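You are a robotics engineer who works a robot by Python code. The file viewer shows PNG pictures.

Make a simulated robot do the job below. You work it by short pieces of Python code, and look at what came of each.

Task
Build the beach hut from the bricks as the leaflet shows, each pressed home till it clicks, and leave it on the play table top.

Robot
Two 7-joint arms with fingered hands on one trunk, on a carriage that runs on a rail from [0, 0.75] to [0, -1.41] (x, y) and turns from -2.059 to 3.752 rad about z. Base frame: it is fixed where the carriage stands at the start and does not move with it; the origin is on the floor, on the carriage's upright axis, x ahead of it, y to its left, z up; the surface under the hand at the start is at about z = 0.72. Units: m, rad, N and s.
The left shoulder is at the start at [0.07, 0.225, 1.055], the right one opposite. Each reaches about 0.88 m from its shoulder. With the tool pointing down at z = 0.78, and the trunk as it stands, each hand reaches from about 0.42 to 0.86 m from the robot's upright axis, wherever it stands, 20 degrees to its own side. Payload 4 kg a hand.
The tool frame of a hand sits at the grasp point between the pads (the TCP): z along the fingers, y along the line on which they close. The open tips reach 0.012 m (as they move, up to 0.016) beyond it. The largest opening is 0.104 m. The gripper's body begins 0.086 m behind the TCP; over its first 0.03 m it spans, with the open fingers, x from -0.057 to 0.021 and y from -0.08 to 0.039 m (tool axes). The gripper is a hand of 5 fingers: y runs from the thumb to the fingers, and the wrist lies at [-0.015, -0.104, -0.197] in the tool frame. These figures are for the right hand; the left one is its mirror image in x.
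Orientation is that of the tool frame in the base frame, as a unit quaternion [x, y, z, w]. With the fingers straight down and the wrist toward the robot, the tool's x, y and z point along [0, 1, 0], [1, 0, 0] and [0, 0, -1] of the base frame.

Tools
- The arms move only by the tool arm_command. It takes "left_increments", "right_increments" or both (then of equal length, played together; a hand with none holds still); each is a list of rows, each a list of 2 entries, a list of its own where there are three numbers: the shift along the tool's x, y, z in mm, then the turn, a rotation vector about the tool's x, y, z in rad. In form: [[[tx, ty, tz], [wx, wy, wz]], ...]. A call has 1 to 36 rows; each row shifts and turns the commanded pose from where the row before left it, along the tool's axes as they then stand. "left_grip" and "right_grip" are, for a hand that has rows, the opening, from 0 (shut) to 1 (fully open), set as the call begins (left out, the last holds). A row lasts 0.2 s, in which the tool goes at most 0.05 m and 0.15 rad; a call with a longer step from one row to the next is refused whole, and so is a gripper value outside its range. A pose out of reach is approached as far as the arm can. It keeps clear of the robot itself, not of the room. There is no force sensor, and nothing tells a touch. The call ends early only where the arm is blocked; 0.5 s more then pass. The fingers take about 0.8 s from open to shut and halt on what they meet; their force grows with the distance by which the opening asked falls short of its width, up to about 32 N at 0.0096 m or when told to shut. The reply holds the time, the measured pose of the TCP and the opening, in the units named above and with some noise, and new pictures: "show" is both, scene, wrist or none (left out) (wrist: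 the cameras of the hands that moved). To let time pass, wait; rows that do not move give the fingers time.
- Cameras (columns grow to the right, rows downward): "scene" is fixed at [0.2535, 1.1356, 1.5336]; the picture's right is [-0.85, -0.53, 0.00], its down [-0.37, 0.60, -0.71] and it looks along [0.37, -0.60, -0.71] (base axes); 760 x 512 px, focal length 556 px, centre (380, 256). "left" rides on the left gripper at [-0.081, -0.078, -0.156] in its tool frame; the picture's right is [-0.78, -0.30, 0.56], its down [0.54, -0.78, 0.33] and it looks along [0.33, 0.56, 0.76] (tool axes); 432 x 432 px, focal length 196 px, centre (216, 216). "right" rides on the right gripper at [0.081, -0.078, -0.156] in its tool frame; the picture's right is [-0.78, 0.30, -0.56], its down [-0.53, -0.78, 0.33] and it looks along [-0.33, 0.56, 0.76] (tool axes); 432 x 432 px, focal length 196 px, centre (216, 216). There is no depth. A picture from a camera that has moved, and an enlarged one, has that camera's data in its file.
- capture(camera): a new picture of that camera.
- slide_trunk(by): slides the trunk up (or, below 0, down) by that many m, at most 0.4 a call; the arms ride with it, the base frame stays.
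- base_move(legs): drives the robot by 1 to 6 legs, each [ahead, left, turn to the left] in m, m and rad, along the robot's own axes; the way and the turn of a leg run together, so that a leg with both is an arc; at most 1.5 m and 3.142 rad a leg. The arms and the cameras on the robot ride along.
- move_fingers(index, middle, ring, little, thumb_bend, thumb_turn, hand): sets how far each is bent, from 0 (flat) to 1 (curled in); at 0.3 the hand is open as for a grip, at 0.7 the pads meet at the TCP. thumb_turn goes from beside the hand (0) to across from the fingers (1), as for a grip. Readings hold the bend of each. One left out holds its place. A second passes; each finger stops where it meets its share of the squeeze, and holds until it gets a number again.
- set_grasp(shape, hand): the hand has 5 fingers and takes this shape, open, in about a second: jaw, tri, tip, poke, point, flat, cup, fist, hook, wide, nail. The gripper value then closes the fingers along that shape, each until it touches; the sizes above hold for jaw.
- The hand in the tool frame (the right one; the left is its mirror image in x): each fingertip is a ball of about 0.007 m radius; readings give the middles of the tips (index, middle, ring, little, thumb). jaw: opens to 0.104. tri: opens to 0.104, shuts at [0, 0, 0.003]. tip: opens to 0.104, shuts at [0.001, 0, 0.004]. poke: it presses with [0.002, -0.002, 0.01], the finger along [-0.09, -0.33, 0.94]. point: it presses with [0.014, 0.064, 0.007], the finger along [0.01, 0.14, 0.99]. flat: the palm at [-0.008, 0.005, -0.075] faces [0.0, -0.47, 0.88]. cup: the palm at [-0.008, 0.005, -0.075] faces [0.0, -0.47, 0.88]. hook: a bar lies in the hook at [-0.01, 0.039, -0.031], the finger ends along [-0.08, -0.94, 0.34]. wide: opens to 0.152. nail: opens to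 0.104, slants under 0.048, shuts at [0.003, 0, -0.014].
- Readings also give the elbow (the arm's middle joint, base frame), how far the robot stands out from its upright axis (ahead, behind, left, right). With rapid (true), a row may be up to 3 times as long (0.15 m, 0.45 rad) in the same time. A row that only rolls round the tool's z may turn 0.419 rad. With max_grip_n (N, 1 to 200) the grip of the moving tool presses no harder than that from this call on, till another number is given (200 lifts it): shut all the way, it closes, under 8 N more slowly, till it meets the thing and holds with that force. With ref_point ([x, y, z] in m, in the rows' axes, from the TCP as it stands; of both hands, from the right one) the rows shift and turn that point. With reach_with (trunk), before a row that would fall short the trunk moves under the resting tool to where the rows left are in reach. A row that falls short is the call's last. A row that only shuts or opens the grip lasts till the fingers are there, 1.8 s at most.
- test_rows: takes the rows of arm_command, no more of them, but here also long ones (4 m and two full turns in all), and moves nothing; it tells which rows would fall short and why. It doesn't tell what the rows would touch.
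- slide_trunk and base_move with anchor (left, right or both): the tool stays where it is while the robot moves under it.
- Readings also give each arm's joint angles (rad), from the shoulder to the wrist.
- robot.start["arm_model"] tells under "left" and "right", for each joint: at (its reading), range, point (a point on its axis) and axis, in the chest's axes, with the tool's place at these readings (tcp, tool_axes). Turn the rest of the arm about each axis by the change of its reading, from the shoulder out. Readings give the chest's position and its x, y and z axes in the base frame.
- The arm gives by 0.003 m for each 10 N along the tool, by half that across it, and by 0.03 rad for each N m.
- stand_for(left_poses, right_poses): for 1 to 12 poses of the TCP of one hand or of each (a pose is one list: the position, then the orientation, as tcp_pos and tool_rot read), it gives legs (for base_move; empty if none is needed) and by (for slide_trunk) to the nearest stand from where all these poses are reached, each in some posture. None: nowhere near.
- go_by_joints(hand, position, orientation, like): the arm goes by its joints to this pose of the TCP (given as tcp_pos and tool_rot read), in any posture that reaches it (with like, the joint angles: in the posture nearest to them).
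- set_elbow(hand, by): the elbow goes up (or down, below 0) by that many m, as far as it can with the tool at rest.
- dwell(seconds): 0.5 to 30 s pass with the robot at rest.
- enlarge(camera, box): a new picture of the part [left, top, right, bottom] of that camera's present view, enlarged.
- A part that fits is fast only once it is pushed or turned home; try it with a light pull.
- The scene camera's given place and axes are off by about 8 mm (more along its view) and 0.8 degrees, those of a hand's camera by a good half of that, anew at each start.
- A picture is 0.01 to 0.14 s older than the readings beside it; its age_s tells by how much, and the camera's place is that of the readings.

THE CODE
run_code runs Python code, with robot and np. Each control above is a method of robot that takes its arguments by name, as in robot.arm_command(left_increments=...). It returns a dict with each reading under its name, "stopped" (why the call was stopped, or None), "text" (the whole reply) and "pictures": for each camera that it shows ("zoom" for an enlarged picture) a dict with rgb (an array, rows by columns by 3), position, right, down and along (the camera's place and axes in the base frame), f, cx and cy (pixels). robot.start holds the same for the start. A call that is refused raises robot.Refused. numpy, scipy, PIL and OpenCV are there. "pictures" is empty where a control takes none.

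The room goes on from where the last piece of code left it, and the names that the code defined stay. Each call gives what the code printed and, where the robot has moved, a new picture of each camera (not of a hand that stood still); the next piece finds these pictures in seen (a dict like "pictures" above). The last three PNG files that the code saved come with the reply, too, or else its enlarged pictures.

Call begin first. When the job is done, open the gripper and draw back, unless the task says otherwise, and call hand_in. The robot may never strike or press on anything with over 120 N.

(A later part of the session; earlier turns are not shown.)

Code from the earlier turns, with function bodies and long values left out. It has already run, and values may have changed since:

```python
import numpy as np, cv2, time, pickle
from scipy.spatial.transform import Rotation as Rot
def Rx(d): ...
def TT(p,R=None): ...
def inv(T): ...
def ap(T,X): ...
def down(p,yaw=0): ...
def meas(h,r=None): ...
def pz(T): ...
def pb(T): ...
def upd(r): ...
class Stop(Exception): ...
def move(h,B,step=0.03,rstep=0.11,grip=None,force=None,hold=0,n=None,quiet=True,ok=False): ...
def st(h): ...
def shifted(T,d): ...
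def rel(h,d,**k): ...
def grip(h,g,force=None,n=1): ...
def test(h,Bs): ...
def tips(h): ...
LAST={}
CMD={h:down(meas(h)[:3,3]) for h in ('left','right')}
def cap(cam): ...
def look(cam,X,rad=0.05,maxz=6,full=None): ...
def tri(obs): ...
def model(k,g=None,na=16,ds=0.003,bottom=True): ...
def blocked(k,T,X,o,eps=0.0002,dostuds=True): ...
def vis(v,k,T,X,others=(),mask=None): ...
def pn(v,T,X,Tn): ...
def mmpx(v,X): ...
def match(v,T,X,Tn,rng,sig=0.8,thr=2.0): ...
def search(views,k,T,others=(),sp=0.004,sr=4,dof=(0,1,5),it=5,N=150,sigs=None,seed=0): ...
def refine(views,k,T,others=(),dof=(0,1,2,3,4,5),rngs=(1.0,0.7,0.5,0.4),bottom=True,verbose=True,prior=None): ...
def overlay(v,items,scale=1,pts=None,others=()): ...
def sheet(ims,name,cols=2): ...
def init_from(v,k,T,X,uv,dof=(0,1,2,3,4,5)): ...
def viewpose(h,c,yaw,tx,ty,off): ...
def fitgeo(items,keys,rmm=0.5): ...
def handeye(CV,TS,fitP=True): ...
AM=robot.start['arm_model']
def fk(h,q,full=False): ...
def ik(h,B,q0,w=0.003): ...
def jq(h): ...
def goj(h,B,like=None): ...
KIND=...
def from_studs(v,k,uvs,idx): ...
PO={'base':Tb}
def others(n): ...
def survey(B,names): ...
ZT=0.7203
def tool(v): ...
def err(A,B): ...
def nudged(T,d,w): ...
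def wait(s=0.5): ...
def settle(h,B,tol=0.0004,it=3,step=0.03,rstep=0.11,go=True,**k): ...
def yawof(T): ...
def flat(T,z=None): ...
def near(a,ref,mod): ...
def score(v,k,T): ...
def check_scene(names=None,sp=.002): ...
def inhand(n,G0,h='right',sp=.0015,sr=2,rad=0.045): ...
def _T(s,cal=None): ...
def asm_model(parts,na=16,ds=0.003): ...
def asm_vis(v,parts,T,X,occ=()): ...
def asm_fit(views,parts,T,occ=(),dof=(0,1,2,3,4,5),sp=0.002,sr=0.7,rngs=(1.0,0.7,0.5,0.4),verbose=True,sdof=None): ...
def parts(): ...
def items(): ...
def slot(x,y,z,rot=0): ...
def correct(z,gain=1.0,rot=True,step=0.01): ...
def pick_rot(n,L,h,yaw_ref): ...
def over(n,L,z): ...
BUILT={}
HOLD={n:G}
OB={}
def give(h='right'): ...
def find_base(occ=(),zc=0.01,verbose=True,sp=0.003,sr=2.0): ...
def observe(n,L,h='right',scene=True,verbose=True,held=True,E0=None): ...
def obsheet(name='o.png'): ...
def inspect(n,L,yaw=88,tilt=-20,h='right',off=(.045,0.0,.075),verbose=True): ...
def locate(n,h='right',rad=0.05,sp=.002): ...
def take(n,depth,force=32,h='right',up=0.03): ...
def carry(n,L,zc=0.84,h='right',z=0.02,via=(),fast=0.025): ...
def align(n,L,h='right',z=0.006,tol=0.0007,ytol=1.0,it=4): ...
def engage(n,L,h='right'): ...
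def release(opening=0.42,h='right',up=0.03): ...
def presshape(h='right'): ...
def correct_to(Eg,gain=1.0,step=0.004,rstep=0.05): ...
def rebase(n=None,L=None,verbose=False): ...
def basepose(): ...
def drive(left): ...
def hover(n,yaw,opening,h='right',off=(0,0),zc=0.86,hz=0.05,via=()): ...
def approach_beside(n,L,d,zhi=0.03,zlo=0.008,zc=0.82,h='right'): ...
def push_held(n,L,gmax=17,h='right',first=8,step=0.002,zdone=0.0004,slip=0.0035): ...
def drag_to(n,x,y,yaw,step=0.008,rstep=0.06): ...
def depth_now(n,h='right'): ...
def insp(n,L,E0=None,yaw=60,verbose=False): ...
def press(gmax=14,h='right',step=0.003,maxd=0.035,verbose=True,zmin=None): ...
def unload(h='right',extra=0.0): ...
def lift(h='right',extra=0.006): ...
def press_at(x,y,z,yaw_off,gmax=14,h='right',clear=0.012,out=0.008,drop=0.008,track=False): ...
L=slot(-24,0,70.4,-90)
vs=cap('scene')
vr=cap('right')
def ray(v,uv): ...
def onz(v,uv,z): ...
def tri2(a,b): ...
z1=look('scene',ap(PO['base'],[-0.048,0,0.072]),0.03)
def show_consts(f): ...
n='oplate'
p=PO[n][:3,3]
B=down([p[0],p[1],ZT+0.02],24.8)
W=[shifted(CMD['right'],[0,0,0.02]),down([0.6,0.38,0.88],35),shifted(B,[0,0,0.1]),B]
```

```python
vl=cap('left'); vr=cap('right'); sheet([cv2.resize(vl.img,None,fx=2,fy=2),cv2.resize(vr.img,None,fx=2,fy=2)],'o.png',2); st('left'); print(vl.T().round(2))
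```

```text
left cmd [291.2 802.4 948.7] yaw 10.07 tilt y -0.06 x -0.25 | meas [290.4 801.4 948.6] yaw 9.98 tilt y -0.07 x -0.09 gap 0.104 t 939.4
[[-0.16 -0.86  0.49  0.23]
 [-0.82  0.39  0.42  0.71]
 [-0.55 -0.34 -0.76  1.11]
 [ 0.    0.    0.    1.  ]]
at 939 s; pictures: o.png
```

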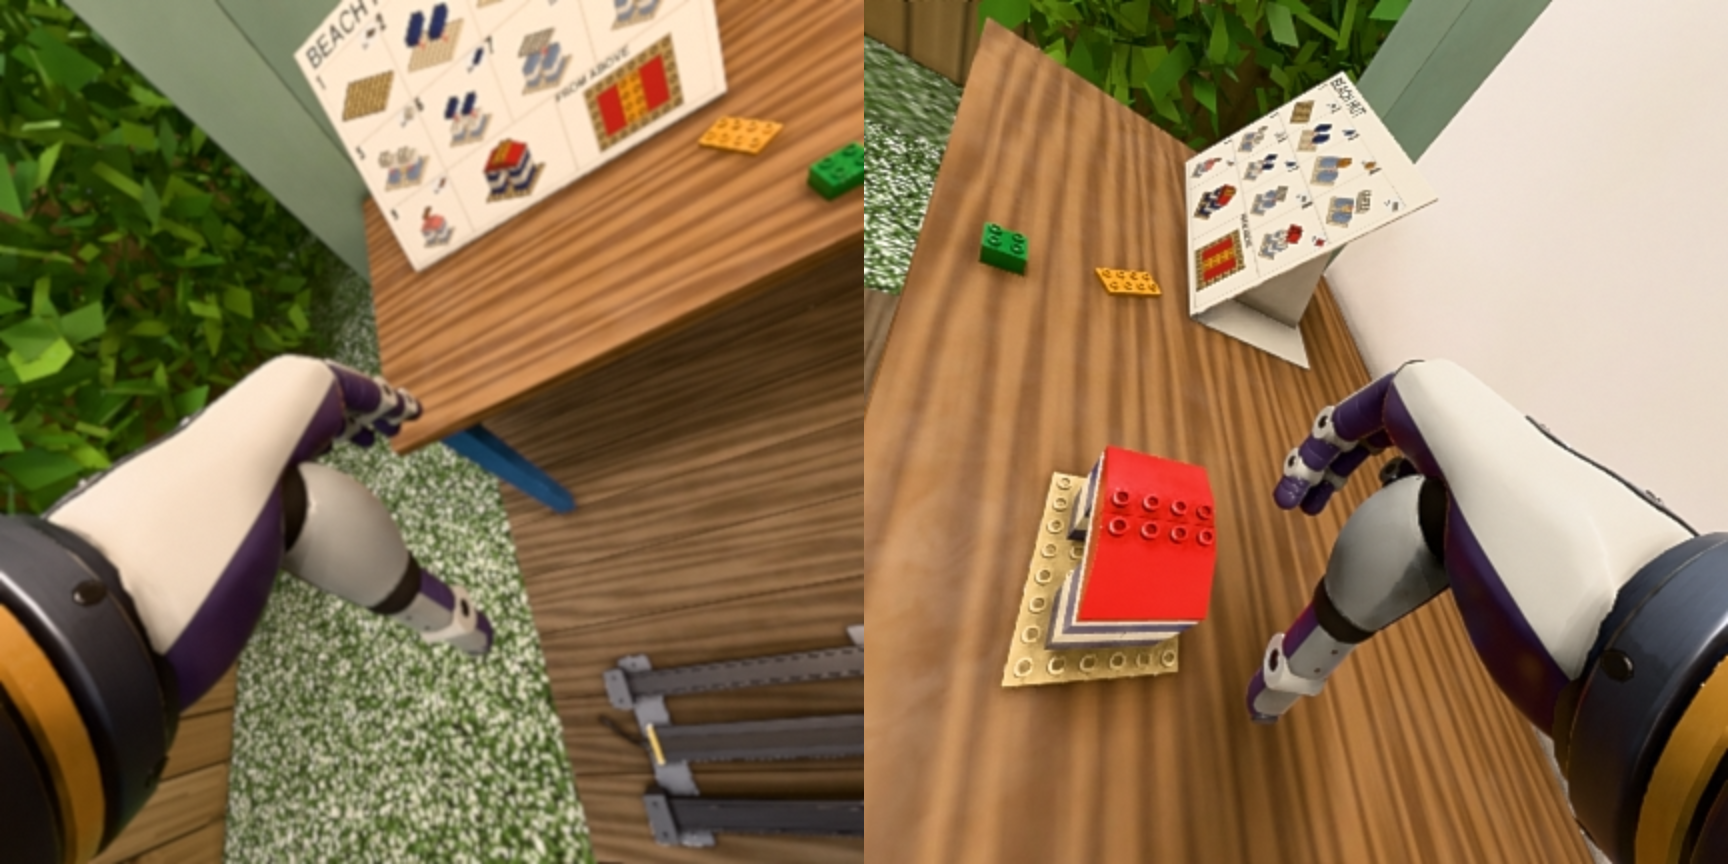

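```python
move('right',[shifted(CMD['right'],[0,0,0.02]),down([0.58,0.17,0.90],25)],hold=1)
upd(robot.set_grasp(shape='tri',hand='right')); grip('right',0.33,force=14); wait()
drive(0.25)
for h in('left','right'): CMD[h]=meas(h)
print((tips('right')*1e3).round(1))
v,T=hover(n,24.8,0.33,off=(0,0),zc=0.86,hz=0.05)
print(jq('right')); sheet([overlay(v,[(KIND[n],T)])],'o.png',1)
```

```text
[0.70 219.00 0.00] yaw 0.34 tilt y 0.00 x 0.00 -> [-0.30 468.70 0.00] yaw -0.06 tilt y 0.00 x 0.00
left cmd [294.3 1050.1 948.7] yaw 9.66 tilt y -0.06 x -0.25 | meas [292.8 1049.2 949.1] yaw 9.98 tilt y -0.07 x -0.09 gap 0.104 t 947.4
right cmd [578.6 415.6 900.0] yaw 24.60 tilt y 0.00 x 0.00 | meas [580.5 417.6 898.7] yaw 25.16 tilt y -0.39 x 0.25 gap 0.0347 t 947.4
[[  8.9  25.2   4.7]
 [ -8.7  24.6   4.3]
 [-24.7  -6.6 -55.4]
 [-36.3  -8.4 -61.7]
 [  0.3 -25.2   2.9]]
right cmd [643.3 496.0 770.3] yaw 24.79 tilt y 0.00 x 0.00 | meas [642.7 496.4 771.5] yaw 24.59 tilt y -0.07 x 0.32 gap 0.0347 t 951.5
  asm [641.97 496.71 721.05] yaw -155.17 tilt y 0.00 x 0.00 | right 326/355 med 0.24
  in tool [0.27 -1.84 51.36] yaw -90.24 tilt y 0.12 x -179.82
  asm [641.75 496.57 721.25] yaw -155.18 tilt y 0.00 x 0.00 | right 326/355 med 0.24
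  in tool [1.08 -0.27 49.53] yaw -89.73 tilt y -0.34 x 179.68
[ 1.454  0.297 -1.674  1.405  0.998 -0.953  0.867]
at 953 s; pictures: scene, right, left, o.png
```

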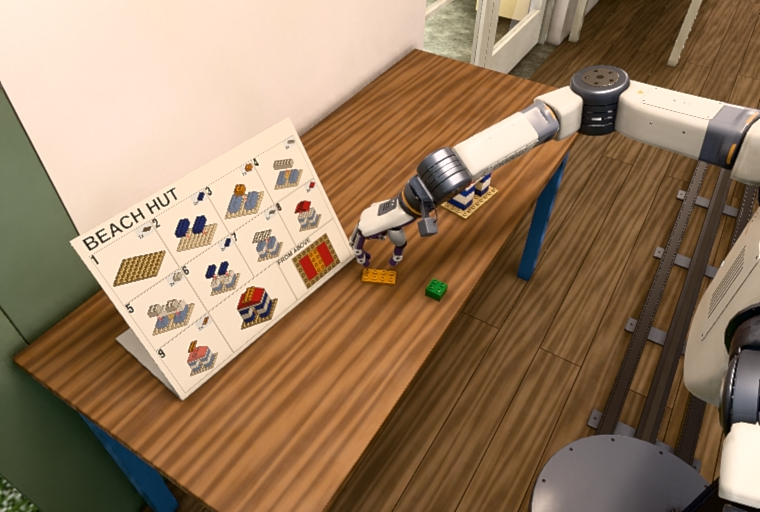

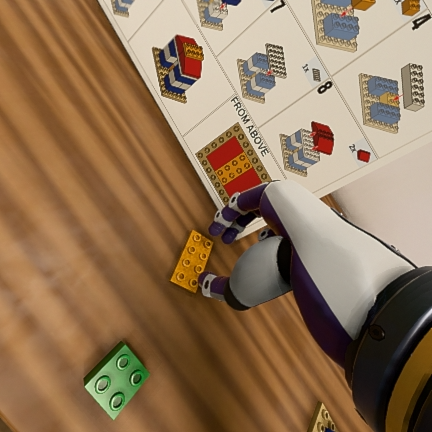

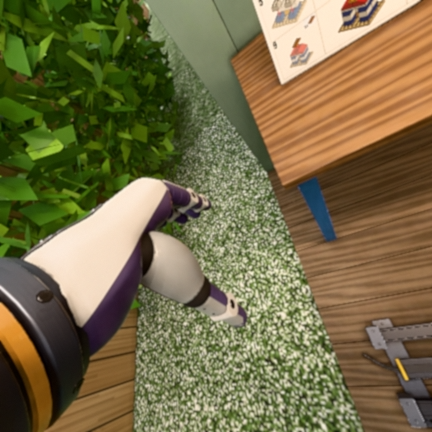

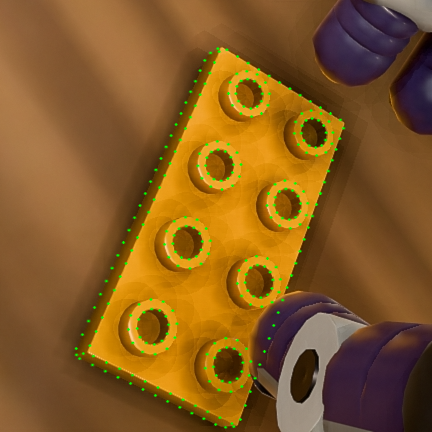

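```python
zs=[]
for box in ([140,20,220,110],[185,110,285,210],[260,100,380,200]):
    r=robot.enlarge(camera='right',box=box); zs.append(r['pictures']['zoom']['rgb'])
sheet(zs,'o1.png',3)
v,T,B=OB['pick']; B=B.copy(); B[2,3]=T[2,3]+0.025; B=B@TT([0,0,0],Rx(-2)); d,w=err(tool(v),B)
move('right',nudged(CMD['right'],d,w),step=0.01,hold=1); wait()
print(depth_now(n))
```

```text
in tool [-0.77 -0.21 24.89] yaw -89.93 tilt y 2.12 x 179.79 frac 0.67 give 0.8 z 745.2 [  8.9  25.2   4.7  -8.7  24.6   4.3   0.3 -25.2   2.9]
(<View object at 0x7f0eddfd8b90>, array([[-0.9081,  0.4188,  0.    ,  0.6408],
       [-0.4188, -0.9081,  0.    ,  0.4966],
       [ 0.    ,  0.    ,  1.    ,  0.7214],
       [ 0.    ,  0.    ,  0.    ,  1.    ]]), array([[ 0.0013, -1.    , -0.0037, -0.0008],
       [-0.9993, -0.0014,  0.0369, -0.0002],
       [-0.0369,  0.0037, -0.9993,  0.0249],
       [ 0.    ,  0.    ,  0.    ,  1.    ]]))
at 954 s; pictures: scene, right, o1.png
```

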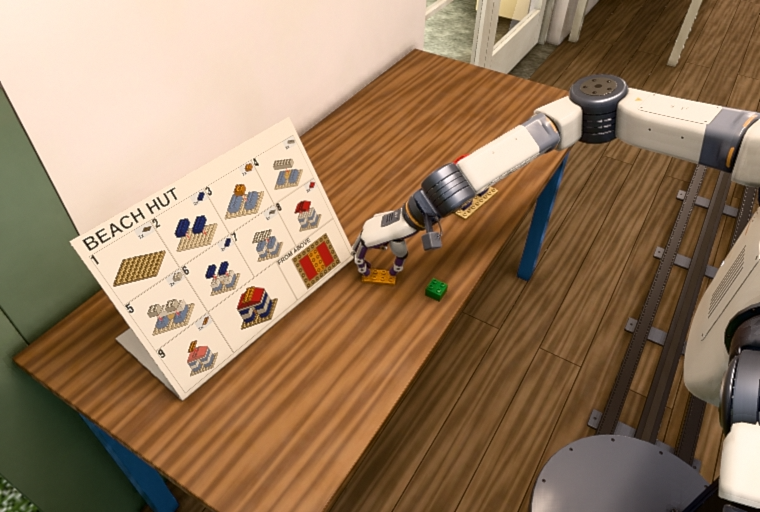

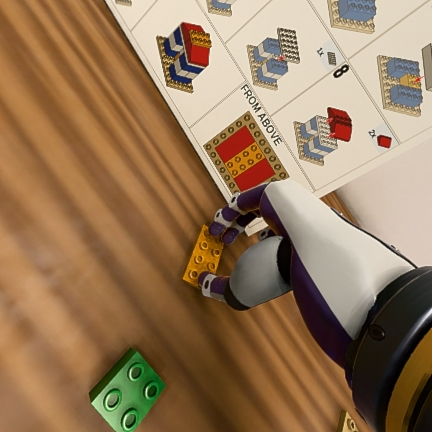

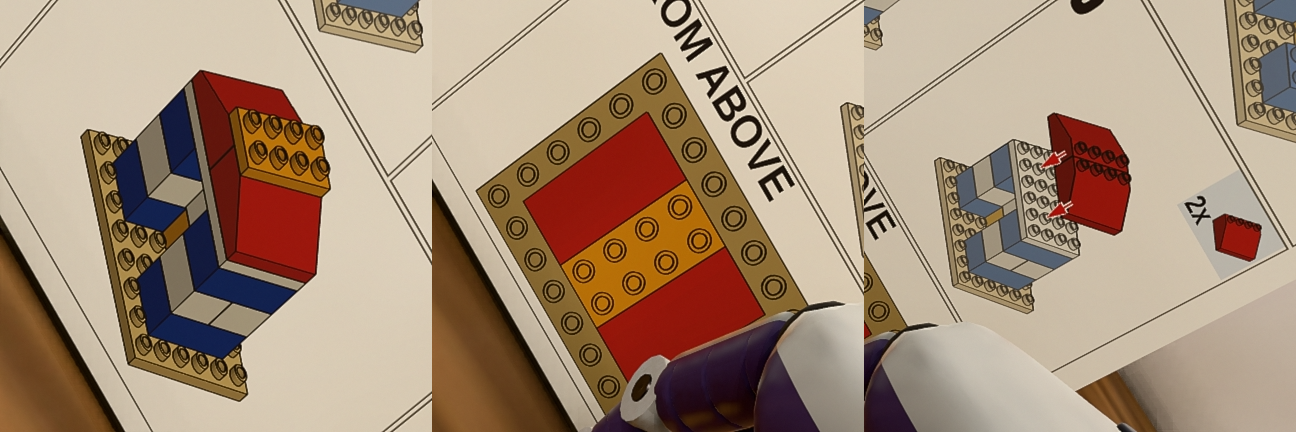

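```python
rel('right',[0,0,-0.004],step=0.002,hold=1); wait(); depth_now(n)
rel('right',[0,0,-0.0025],step=0.002,hold=1); wait(); v,T,G=depth_now(n)
HOLD[n]=G; PO[n]=flat(T,ZT)
if G[2,3]<0.0222 and give('right')>1.2:
    drag_to(n,0.628,0.455,-163)
```

```text
in tool [-0.92 -0.12 21.22] yaw -89.99 tilt y 2.04 x 179.84 frac 0.67 give 1.2 z 741.6 [  9.7  24.9   3.9  -9.   24.7   4.    0.3 -25.2   2.9]
in tool [-1.14 -0.68 20.89] yaw -89.92 tilt y 2.41 x 179.78 frac 0.63 give 2.8 z 740.7 [  9.7  24.9   3.9  -9.3  24.    4.4   0.2 -26.1   2.6]
right cmd [626.7 455.3 737.9] yaw 17.00 tilt y -2.23 x 0.14 | meas [626.8 455.0 741.1] yaw 16.67 tilt y -2.38 x 0.06 gap 0.0354 t 959.3
in tool [13.52 -6.01 19.02] yaw -83.59 tilt y 2.25 x -179.73 frac 0.71 give 3.2 z 741.1 [  8.7  23.9   4.1  -9.2  24.8   3.6   0.2 -26.1   2.6]
[618.66 468.83 721.03] yaw -169.67 tilt y 0.00 x 0.00
at 959 s; pictures: scene, right, 2406_zoom.png, 2410_zoom.png, 2415_zoom.png
```

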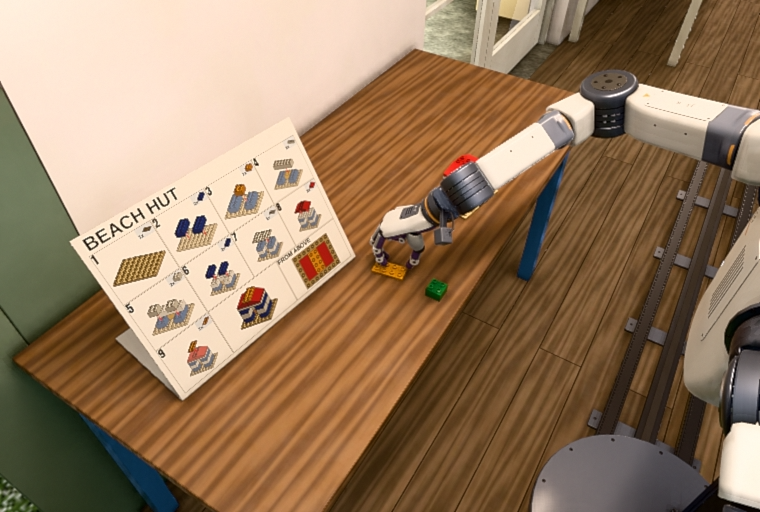

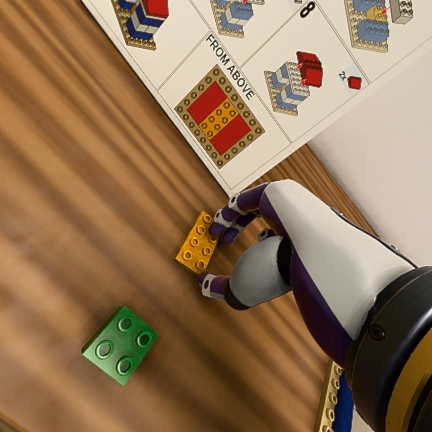

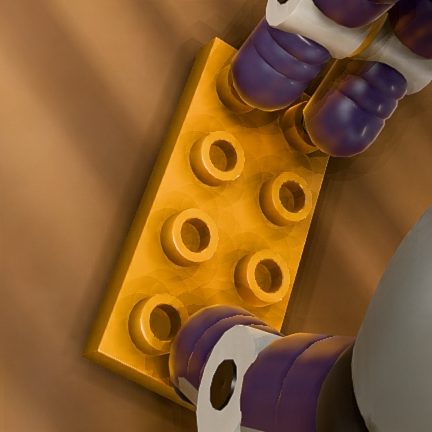

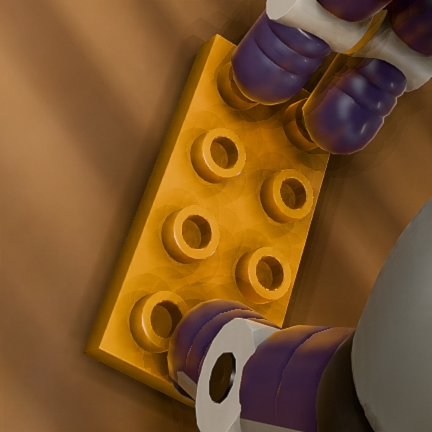

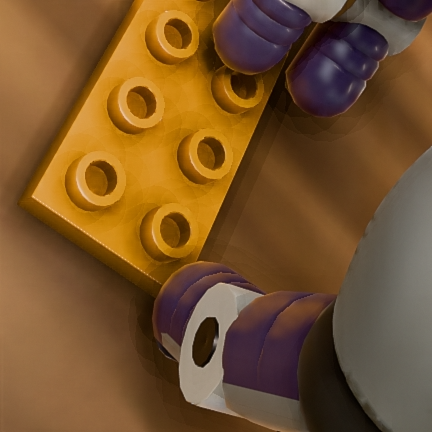

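```python
lift('right',0.035); wait()
k=KIND[n]; v=look('right',PO[n][:3,3]+[0.008,0,0.005],0.06); best=[]
for dx in (-0.016,0,0.016):
    T=search([v],k,PO[n]@TT([dx,0,0]),sp=.003,sr=3,N=400); T=asm_fit([v],[(k,np.eye(4))],T,dof=(0,1,2,5),sp=0.001); best.append((LAST['frac'],T))
fr,T=max(best,key=lambda a:a[0]); PO[n]=flat(T,ZT); print(fr,pb(T))
sheet([overlay(v,[(k,T)])],'o.png',1)
```

```text
asm [634.26 470.40 720.45] yaw -169.67 tilt y 0.00 x 0.00 | right 344/355 med 0.18
  asm [618.46 467.54 720.56] yaw -169.66 tilt y 0.00 x 0.00 | right 248/355 med 0.19
  asm [602.78 464.64 720.41] yaw -169.65 tilt y 0.00 x 0.00 | right 163/321 med 0.19
0.9690140845070423 [634.26 470.40 720.45] yaw -169.67 tilt y 0.00 x 0.00
at 963 s; pictures: scene, right, o.png
```

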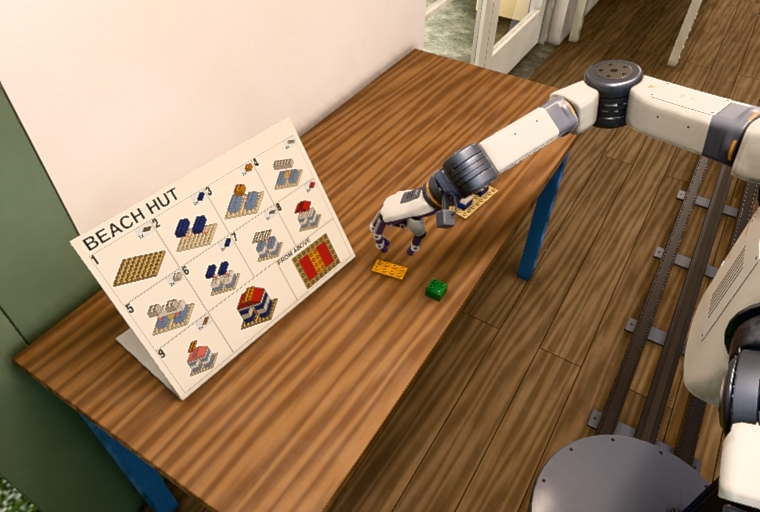

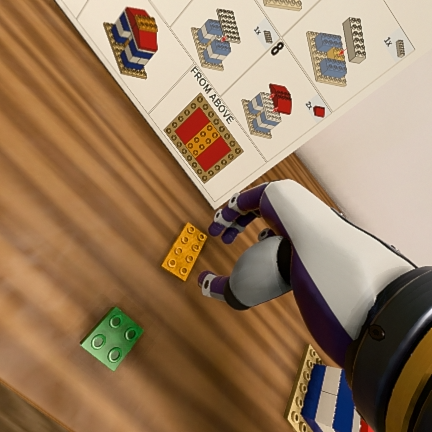

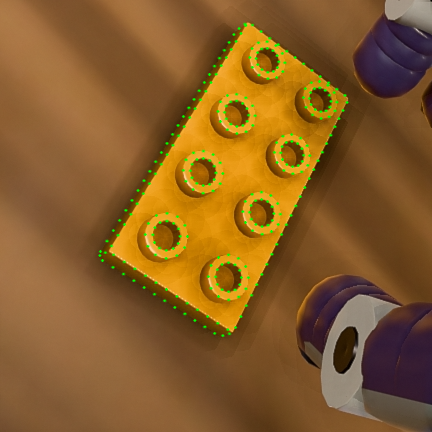

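```python
p=PO[n][:3,3]; yaw=near(yawof(PO[n]),100,90); print(yaw)
B=down([p[0],p[1],ZT+0.0],yaw)
W=[down([0.615,0.455,0.83],25),down([0.615,0.455,0.83],60),shifted(B,[0,0,0.10]),B]
print(test('right',W))
move('right',W[0],hold=1)
upd(robot.set_grasp(shape='nail',hand='right')); wait()
for g in (1.0,0.6,0.46,0.40,0.3,0.2):
    grip('right',g); wait(); print(g,LAST['r']['right_finger_gap'],(tips('right')*1e3).round(1).tolist())
grip('right',0.40); wait()
vs=look('scene',meas('right')[:3,3]+[0,0,0.02],0.05); vr=look('right',meas('right')[:3,3],0.05); sheet([vs,vr],'o.png',2)
```

```text
100.3273208511091
every row is in reach
right fingertips at the last pose, as now bent (base frame): [[0.621, 0.493, 0.717], [0.638, 0.497, 0.717], [0.66, 0.469, 0.776], [0.671, 0.47, 0.783], [0.639, 0.446, 0.718]]
1.0 0.0994 [[0.3, 58.4, 2.3], [-8.7, -3.8, -47.0], [-24.7, -6.6, -55.4], [-36.3, -8.4, -61.7], [0.2, -59.3, 1.8]]
0.6 0.0623 [[0.0, 38.1, -2.6], [-8.7, -3.8, -47.0], [-24.7, -6.6, -55.4], [-36.3, -8.4, -61.7], [0.5, -38.7, -3.7]]
0.46 0.0482 [[1.1, 31.1, -13.8], [-8.7, -3.8, -47.0], [-24.7, -6.6, -55.4], [-36.3, -8.4, -61.7], [0.4, -32.0, -13.7]]
0.4 0.0413 [[0.7, 27.7, -13.1], [-8.7, -3.8, -47.0], [-24.7, -6.6, -55.4], [-36.0, -7.7, -61.7], [1.9, -29.0, -15.4]]
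0.3 0.0308 [[1.2, 23.2, -13.0], [-8.7, -3.8, -47.0], [-24.7, -6.6, -55.4], [-37.3, -8.2, -61.9], [1.6, -23.9, -14.6]]
0.2 0.0205 [[2.5, 16.7, -13.9], [-8.8, -2.9, -46.7], [-24.7, -6.1, -54.8], [-35.7, -8.0, -61.6], [2.2, -17.8, -15.0]]
at 976 s; pictures: scene, right, o.png
```

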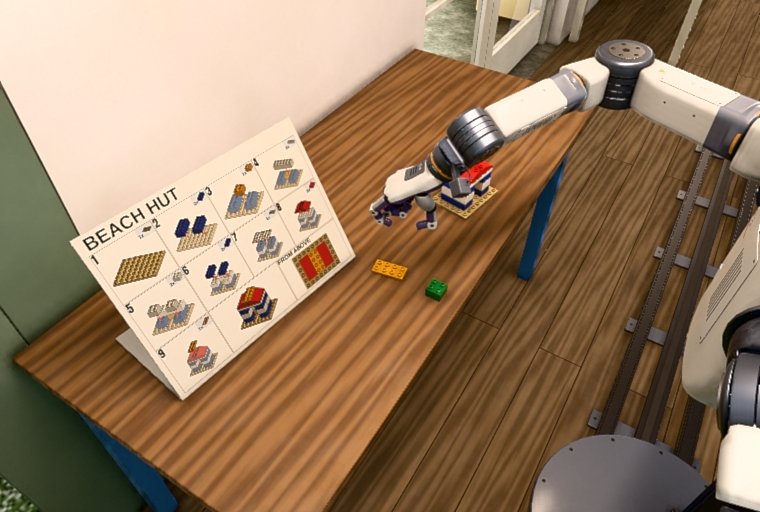

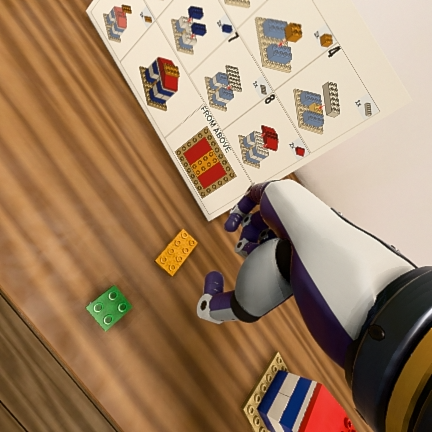

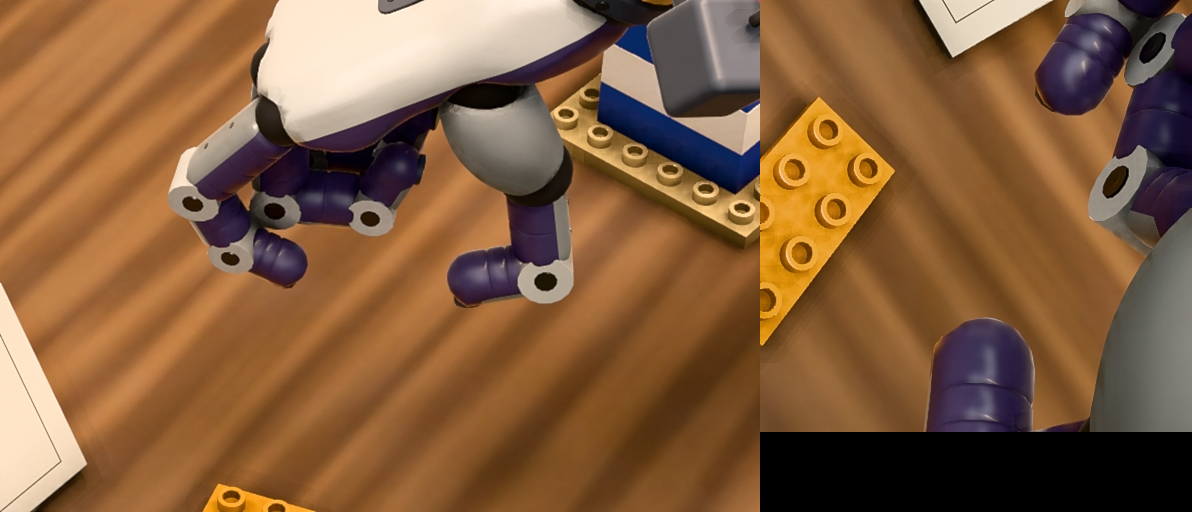

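```python
t=tips('right')[[0,4]]; print((t*1e3).round(1)); mid=t.mean(0)
move('right',[down([0.615,0.455,0.83],60),down([0.625,0.465,0.83],100)],hold=1)
v,T=hover(n,100,0.40,off=(mid[0],mid[1]),zc=0.82,hz=0.035)
print(jq('right'),(tips('right')[[0,4]]*1e3).round(1))
vs=look('scene',PO[n][:3,3]+[0,0,0.02],0.06); sheet([overlay(v,[(k,T)]),vs],'o.png',2)
```

```text
[[  0.5  28.4 -13.7]
 [  1.5 -28.7 -14.8]]
right cmd [635.2 470.7 755.3] yaw 100.33 tilt y 0.00 x 0.00 | meas [635.1 470.4 757.6] yaw 100.56 tilt y 0.33 x 0.15 gap 0.0418 t 982.3
  asm [634.51 470.47 719.66] yaw -169.66 tilt y 0.00 x 0.00 | right 302/355 med 0.23
  in tool [0.18 -0.37 36.07] yaw 0.04 tilt y -0.01 x 179.73
[ 1.328  0.185 -1.381  0.826  1.901 -1.267 -1.241] [[  0.5  28.4 -13.7]
 [  1.5 -28.7 -14.8]]
at 982 s; pictures: scene, right, o.png
```

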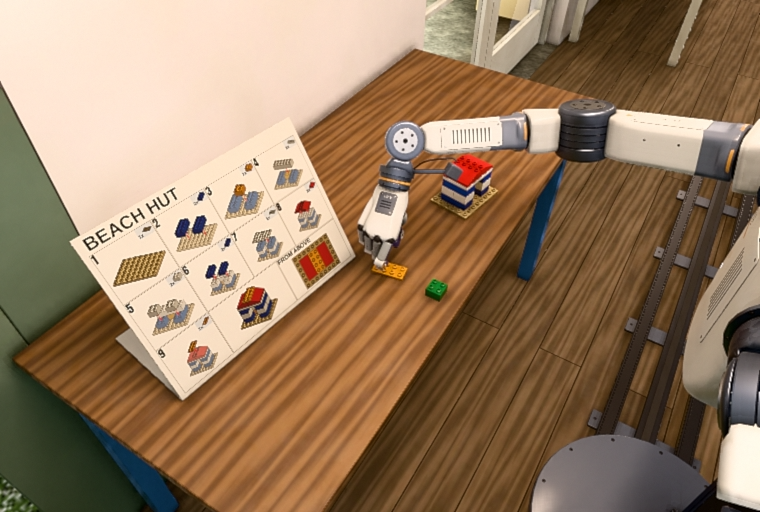

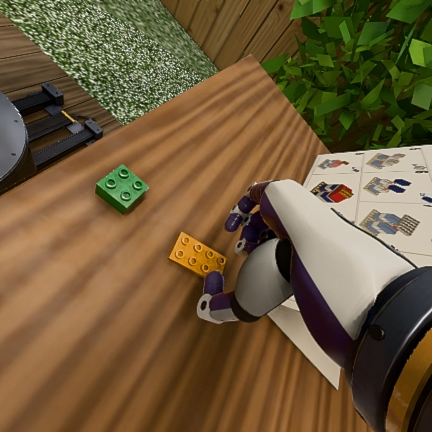

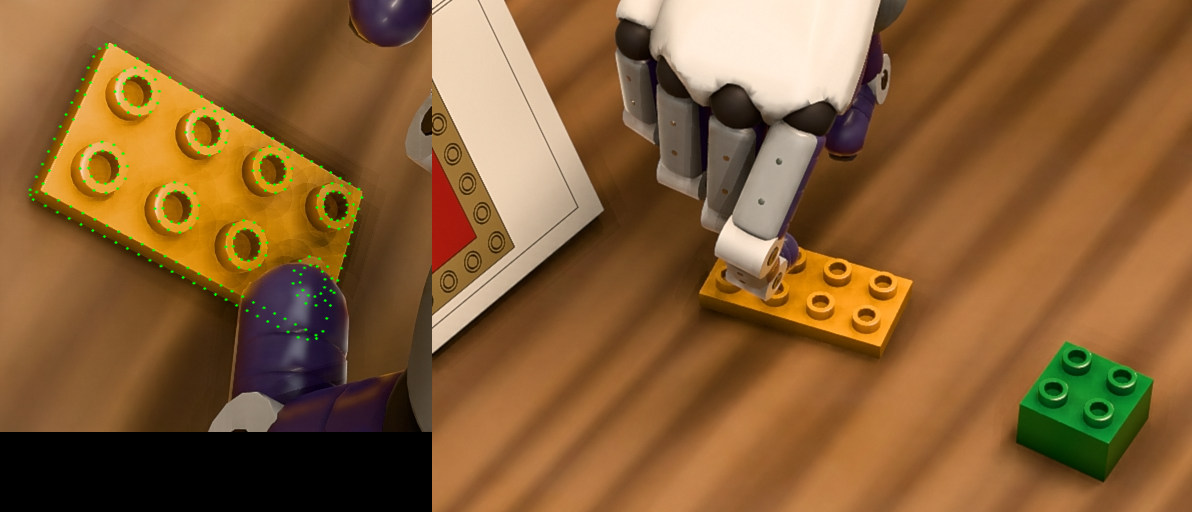

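```python
v,T,B=OB['pick']; B=B.copy(); B[2,3]=T[2,3]+0.003; d,w=err(tool(v),B)
move('right',nudged(CMD['right'],d,w),step=0.01,hold=1); wait()
v,T,G=depth_now(n)
e=np.array([mid[0]-G[0,3],mid[1]-G[1,3],0]); d=-meas('right')[:3,:3]@e; print(d*1e3)
rel('right',[d[0],d[1],-0.005],step=0.003,hold=1); wait(); v,T,G=depth_now(n); g0=give('right')
for i in range(5):
    rel('right',[0,0,-0.0015],step=0.0015,hold=1); wait(); v,T,G=depth_now(n)
    if give('right')>g0+1.0: break
vs=look('scene',PO[n][:3,3]+[0,0,0.01],0.04); sheet([overlay(v,[(k,T)]),vs],'o.png',2)
```

```text
in tool [1.34 -0.17 3.13] yaw -0.05 tilt y 0.28 x -179.65 frac 0.80 give -0.0 z 722.2 [  0.5  28.4 -13.7  -8.8  -2.9 -46.7   1.5 -28.7 -14.8]
[-0.3327 -0.0855 -0.0017]
in tool [0.82 -0.82 -2.41] yaw -0.03 tilt y 0.28 x -179.68 frac 0.74 give 1.3 z 718.5 [  0.5  28.4 -13.7  -8.8  -2.9 -46.7   1.5 -28.7 -14.8]
in tool [0.70 -0.68 -4.22] yaw -0.09 tilt y 0.34 x -179.70 frac 0.71 give 0.3 z 716.0 [  0.5  28.4 -13.7  -8.8  -2.9 -46.7   1.5 -28.7 -14.8]
in tool [0.70 -0.72 -5.34] yaw -0.04 tilt y 0.28 x -179.70 frac 0.70 give 1.1 z 715.3 [  0.5  28.4 -13.7  -8.8  -2.9 -46.7   1.5 -28.7 -14.8]
in tool [0.61 -0.67 -6.17] yaw -0.09 tilt y 0.33 x -179.68 frac 0.67 give -0.1 z 712.6 [  0.5  28.4 -13.7  -8.8  -2.9 -46.7   1.5 -28.7 -14.8]
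in tool [0.77 -1.02 -7.06] yaw -0.15 tilt y 0.36 x -179.66 frac 0.67 give 1.2 z 712.4 [  0.5  28.4 -13.7  -8.8  -2.9 -46.7   0.7 -29.5 -15.4]
in tool [0.96 -1.22 -7.06] yaw -0.07 tilt y 0.43 x -179.38 frac 0.63 give 2.7 z 712.4 [  0.5  28.4 -13.7  -8.8  -2.9 -46.7   0.7 -29.5 -15.4]
at 990 s; pictures: scene, right, o.png
```

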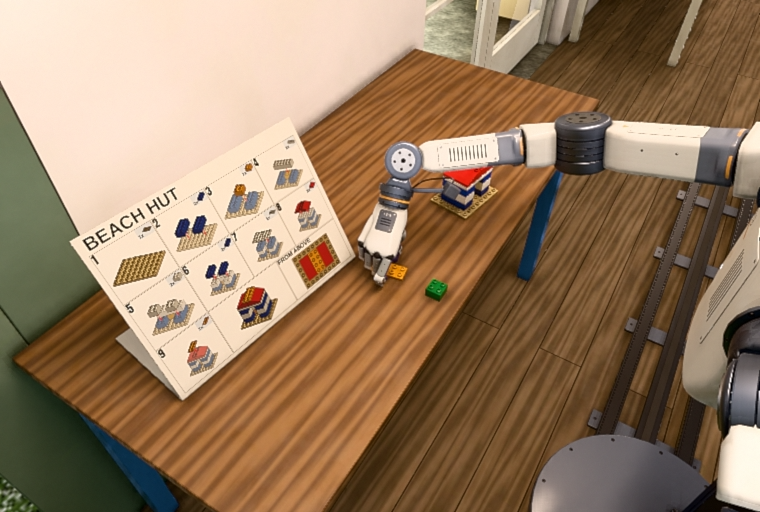

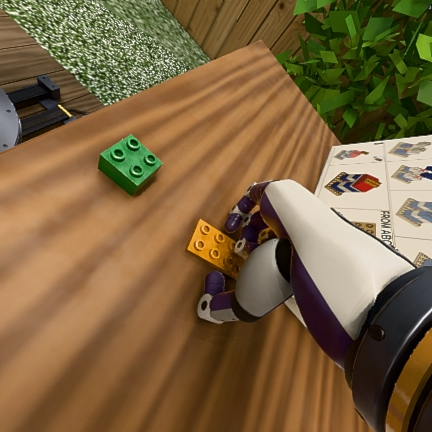

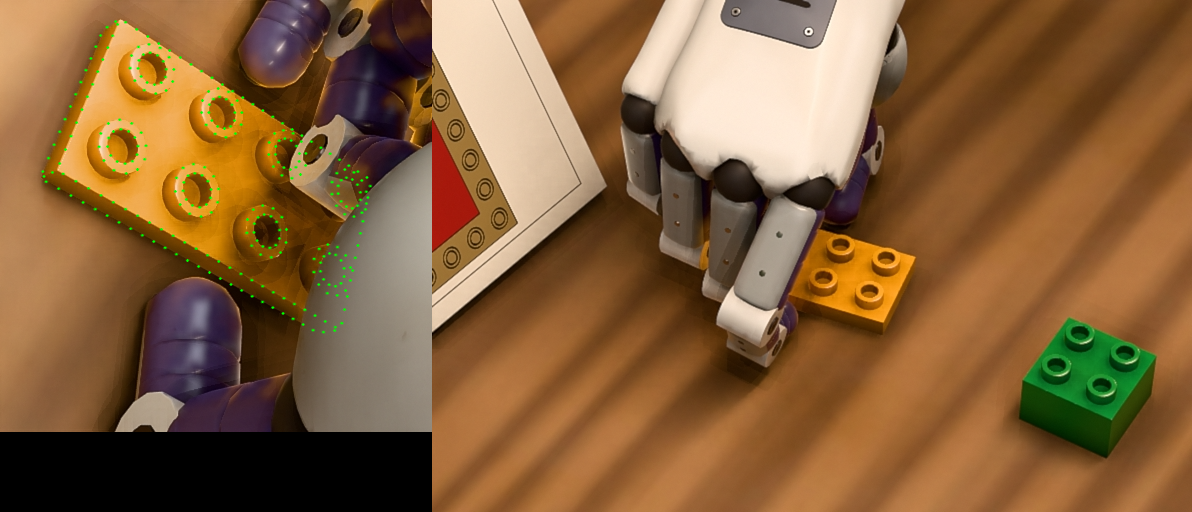

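```python
rel('right',[0,0,0.0008],step=0.001,hold=1)
grip('right',0,force=5); wait(); st('right'); print((tips('right')[[0,4]]*1e3).round(1))
v1,T1,G1=inhand(n,G)
rel('right',[0,0,0.016],step=0.008,hold=1); wait(); st('right'); print((tips('right')[[0,4]]*1e3).round(1))
v2,T2,G2=inhand(n,G1,sp=0.002,sr=4)
vs=look('scene',PO[n][:3,3]+[0,0,0.01],0.04); sheet([overlay(v1,[(k,T1)]),overlay(v2,[(k,T2)]),vs],'o.png',3)
```

```text
right cmd [635.8 470.4 710.5] yaw 100.29 tilt y -0.27 x -0.01 | meas [636.8 471.7 711.6] yaw 100.33 tilt y -0.45 x -0.16 gap 0.0286 t 992.1
[[  2.1  20.  -14.6]
 [  2.3 -22.4 -14.7]]
  fit (4, 2, 'p') [636.80 468.15 721.14] yaw -169.36 tilt y 0.62 x -0.08 | right 234/353 med 0.41
in tool [1.13 -1.83 -7.63] yaw -0.33 tilt y -0.32 x -179.72
right cmd [635.8 470.4 726.5] yaw 100.29 tilt y -0.27 x -0.01 | meas [635.8 470.0 726.9] yaw 100.44 tilt y -0.32 x -0.26 gap 0.0266 t 993.6
[[  2.8  20.4 -13.9]
 [  1.9 -22.2 -15.1]]
  fit (4, 2, 'p') [635.90 469.64 734.76] yaw -169.68 tilt y 4.10 x 0.15 | right 244/355 med 0.33
in tool [1.31 -1.42 -6.21] yaw -0.11 tilt y -3.78 x -179.42
at 994 s; pictures: scene, right, o.png
```

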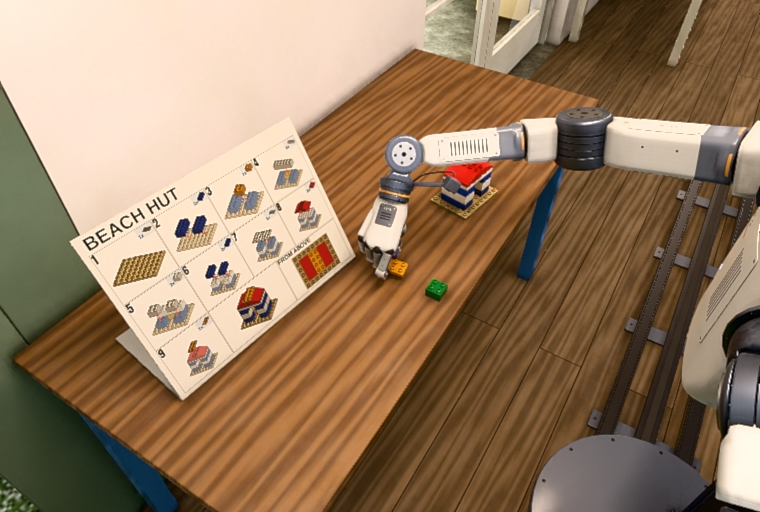

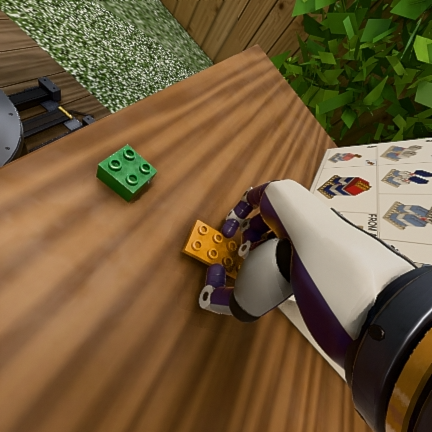

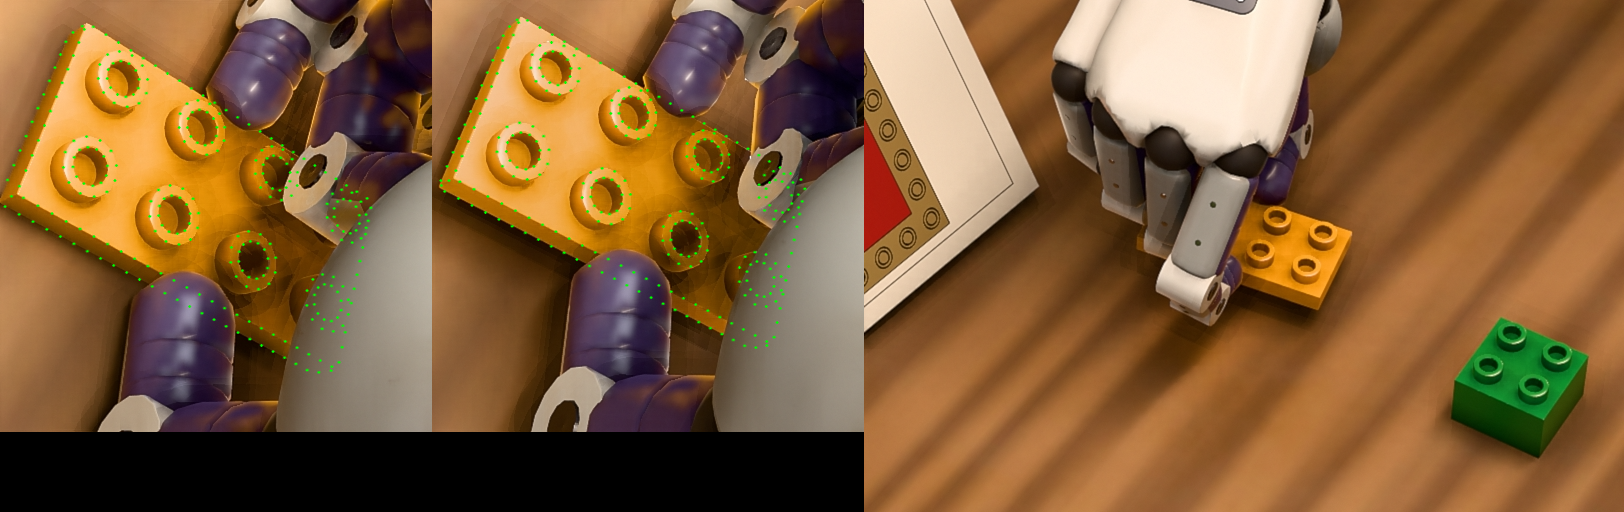

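```python
for i in range(3):
    wait(2.0); v2,T2,G2=inhand(n,G2,sp=0.001,sr=2); print((tips('right')[[0,4]]*1e3).round(1).tolist(),LAST['r']['t'])
HOLD[n]=G2
sheet([overlay(v2,[(k,T2)])],'o.png',3)
```

```text
fit (4, 2, 'p') [635.88 469.69 734.59] yaw -169.65 tilt y 4.01 x 0.14 | right 248/355 med 0.32
in tool [1.31 -1.38 -6.16] yaw -0.14 tilt y -3.69 x -179.42
[[2.8, 20.4, -13.9], [1.9, -22.2, -15.1]] 995.6
  fit (4, 2, 'p') [635.86 469.61 734.68] yaw -169.66 tilt y 3.96 x 0.23 | right 246/355 med 0.32
in tool [1.36 -1.45 -6.24] yaw -0.14 tilt y -3.64 x -179.34
[[2.8, 20.4, -13.9], [1.9, -22.2, -15.1]] 997.6
  fit (4, 2, 'p') [635.88 469.67 734.61] yaw -169.65 tilt y 4.01 x 0.16 | right 253/355 med 0.30
in tool [1.32 -1.39 -6.17] yaw -0.15 tilt y -3.68 x -179.40
[[2.8, 20.4, -13.9], [1.9, -22.2, -15.1]] 999.6
at 1000 s; pictures: scene, o.png
```

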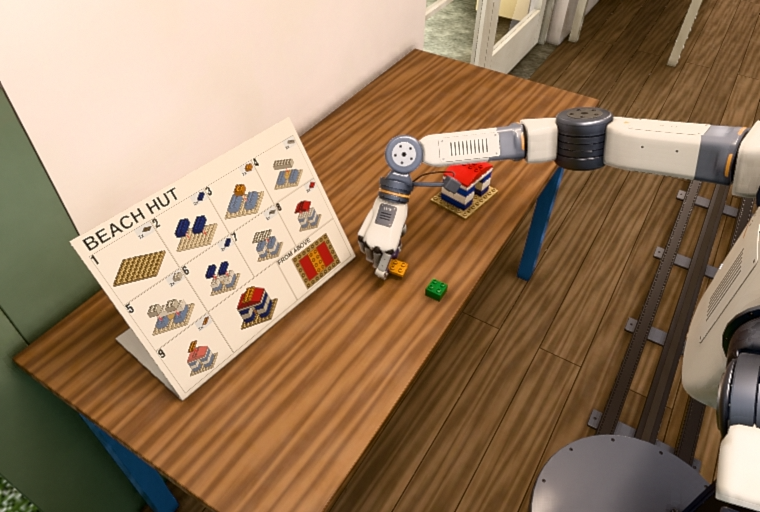

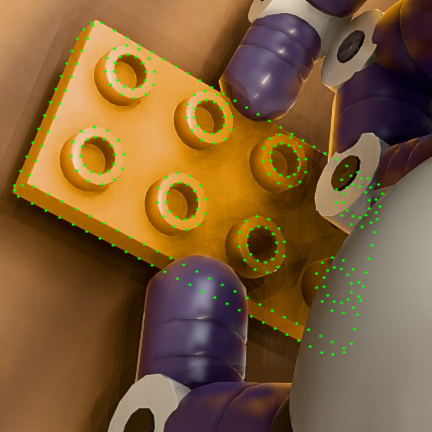

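```python
L=pick_rot(n,slot(0,0,89.6,90),'right',85); print(pb(L))
B=over(n,L,0.02); print(pz(B), pz(CMD['right']))
C=CMD['right']; zc=0.845
W=[shifted(C,[0,0,zc-C[2,3]]),shifted(B,[0,0,zc-B[2,3]]),B,over(n,L,0.0)]
print(test('right',W))
q,e=ik('right',B,jq('right')); print(q.round(2),e,np.array(AM['right']['range']).T)
```

```text
[0.00 0.00 89.60] yaw -90.00 tilt y 0.00 x 0.00
[612.1 184.0 823.7] yaw 80.26 tilt y -0.59 x 3.68 [635.8 470.4 726.5] yaw 100.29 tilt y -0.27 x -0.01
every row is in reach
right fingertips at the last pose, as now bent (base frame): [[0.613, 0.205, 0.819], [0.623, 0.179, 0.861], [0.639, 0.174, 0.867], [0.651, 0.171, 0.871], [0.607, 0.163, 0.819]]
[ 1.37  0.84 -1.31  1.14  2.03 -1.38 -1.15] 1.539719480466976e-05 [[-1.1519 -0.4014 -2.5656  0.0349 -2.8623 -2.0071 -3.002 ]
 [ 2.9671  2.5656  2.5656  2.5133  2.8623  2.0071  3.002 ]]
at 1000 s; pictures: scene
```

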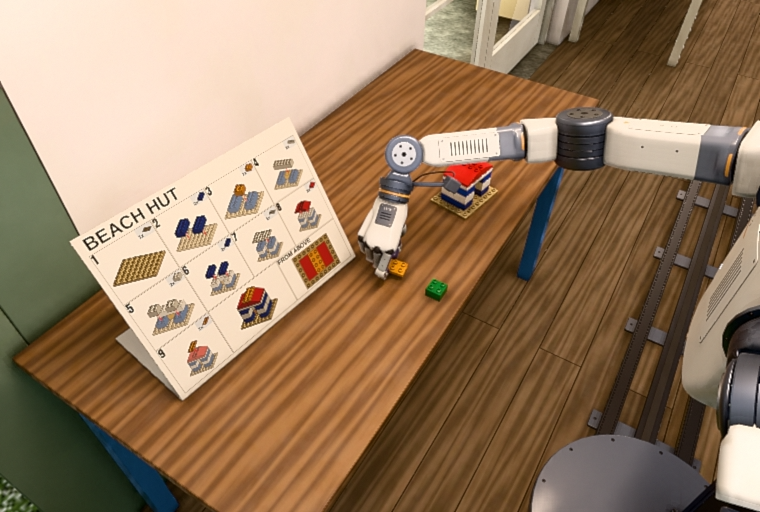

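```python
C=CMD['right']; zc=0.84
move('right',[shifted(C,[0,0,0.004]),shifted(C,[0,0,zc-0.004-C[2,3]]),shifted(C,[0,0,zc-C[2,3]])],step=0.008,hold=1); wait()
v2,T2,G2=inhand(n,G2,sp=0.001,sr=2); HOLD[n]=G2
if abs(G2[2,3]+0.0062)>0.001: raise Stop('moved in grip')
B=over(n,L,0.02)
move('right',shifted(B,[0,0,zc-B[2,3]]),step=0.011,rstep=0.05,hold=1); move('right',B,step=0.006,hold=1); wait(); st('right')
E=observe(n,L); obsheet()
```

```text
fit (4, 2, 'p') [636.14 467.89 845.14] yaw -169.27 tilt y 8.88 x -5.93 | right 254/349 med 0.32
in tool [0.93 -2.13 -4.43] yaw -0.48 tilt y -8.57 x 174.36
Traceback (most recent call last):
  File "code126", line 4, in <module>
    if abs(G2[2,3]+0.0062)>0.001: raise Stop('moved in grip')
                                  ^^^^^^^^^^^^^^^^^^^^^^^^^^^
Stop: moved in grip
at 1004 s; pictures: scene, right, 2515_zoom.png
```

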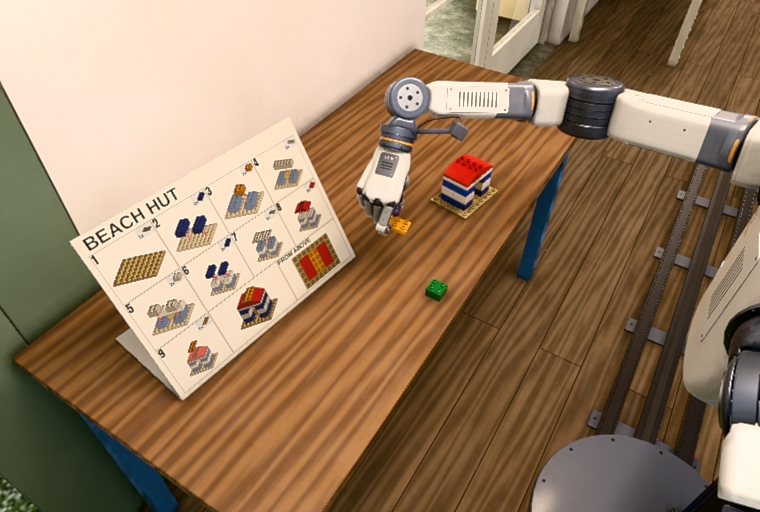

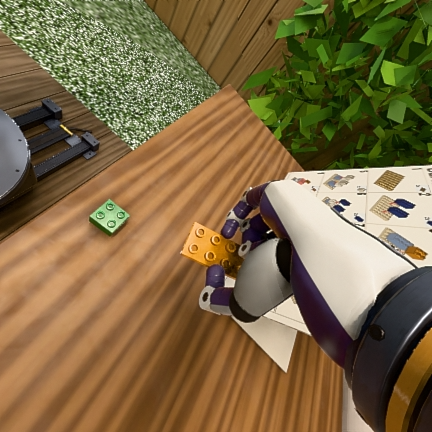

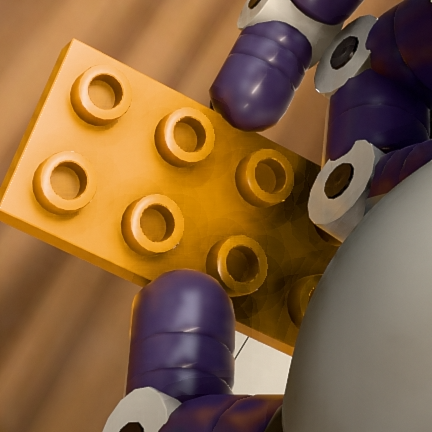

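```python
print((tips('right')[[0,4]]*1e3).round(1).tolist(),LAST['r']['right_finger_gap'])
v2,T2,G3=inhand(n,G2,sp=0.001,sr=2)
print('tips in plate frame',(ap(inv(G3),tips('right')[[0,4]])*1e3).round(1))
vs=look('scene',T2[:3,3],0.03)
za=look('right',ap(meas('right'),tips('right')[0]+[0,-0.006,0.005]),0.018); zb=look('right',ap(meas('right'),tips('right')[4]+[0,0.006,0.005]),0.018)
sheet([overlay(v2,[(k,T2)]),za,zb,vs],'o.png',3)
```

```text
[[3.1, 20.0, -13.3], [1.8, -23.1, -14.4]] 0.0259
  fit (4, 2, 'p') [636.16 467.89 845.13] yaw -169.27 tilt y 8.94 x -5.89 | right 246/355 med 0.32
in tool [0.92 -2.14 -4.43] yaw -0.48 tilt y -8.63 x 174.40
tips in plate frame [[  0.6 -22.9   6.9]
 [ -0.5  19.9  12. ]]
at 1004 s; pictures: o.png
```

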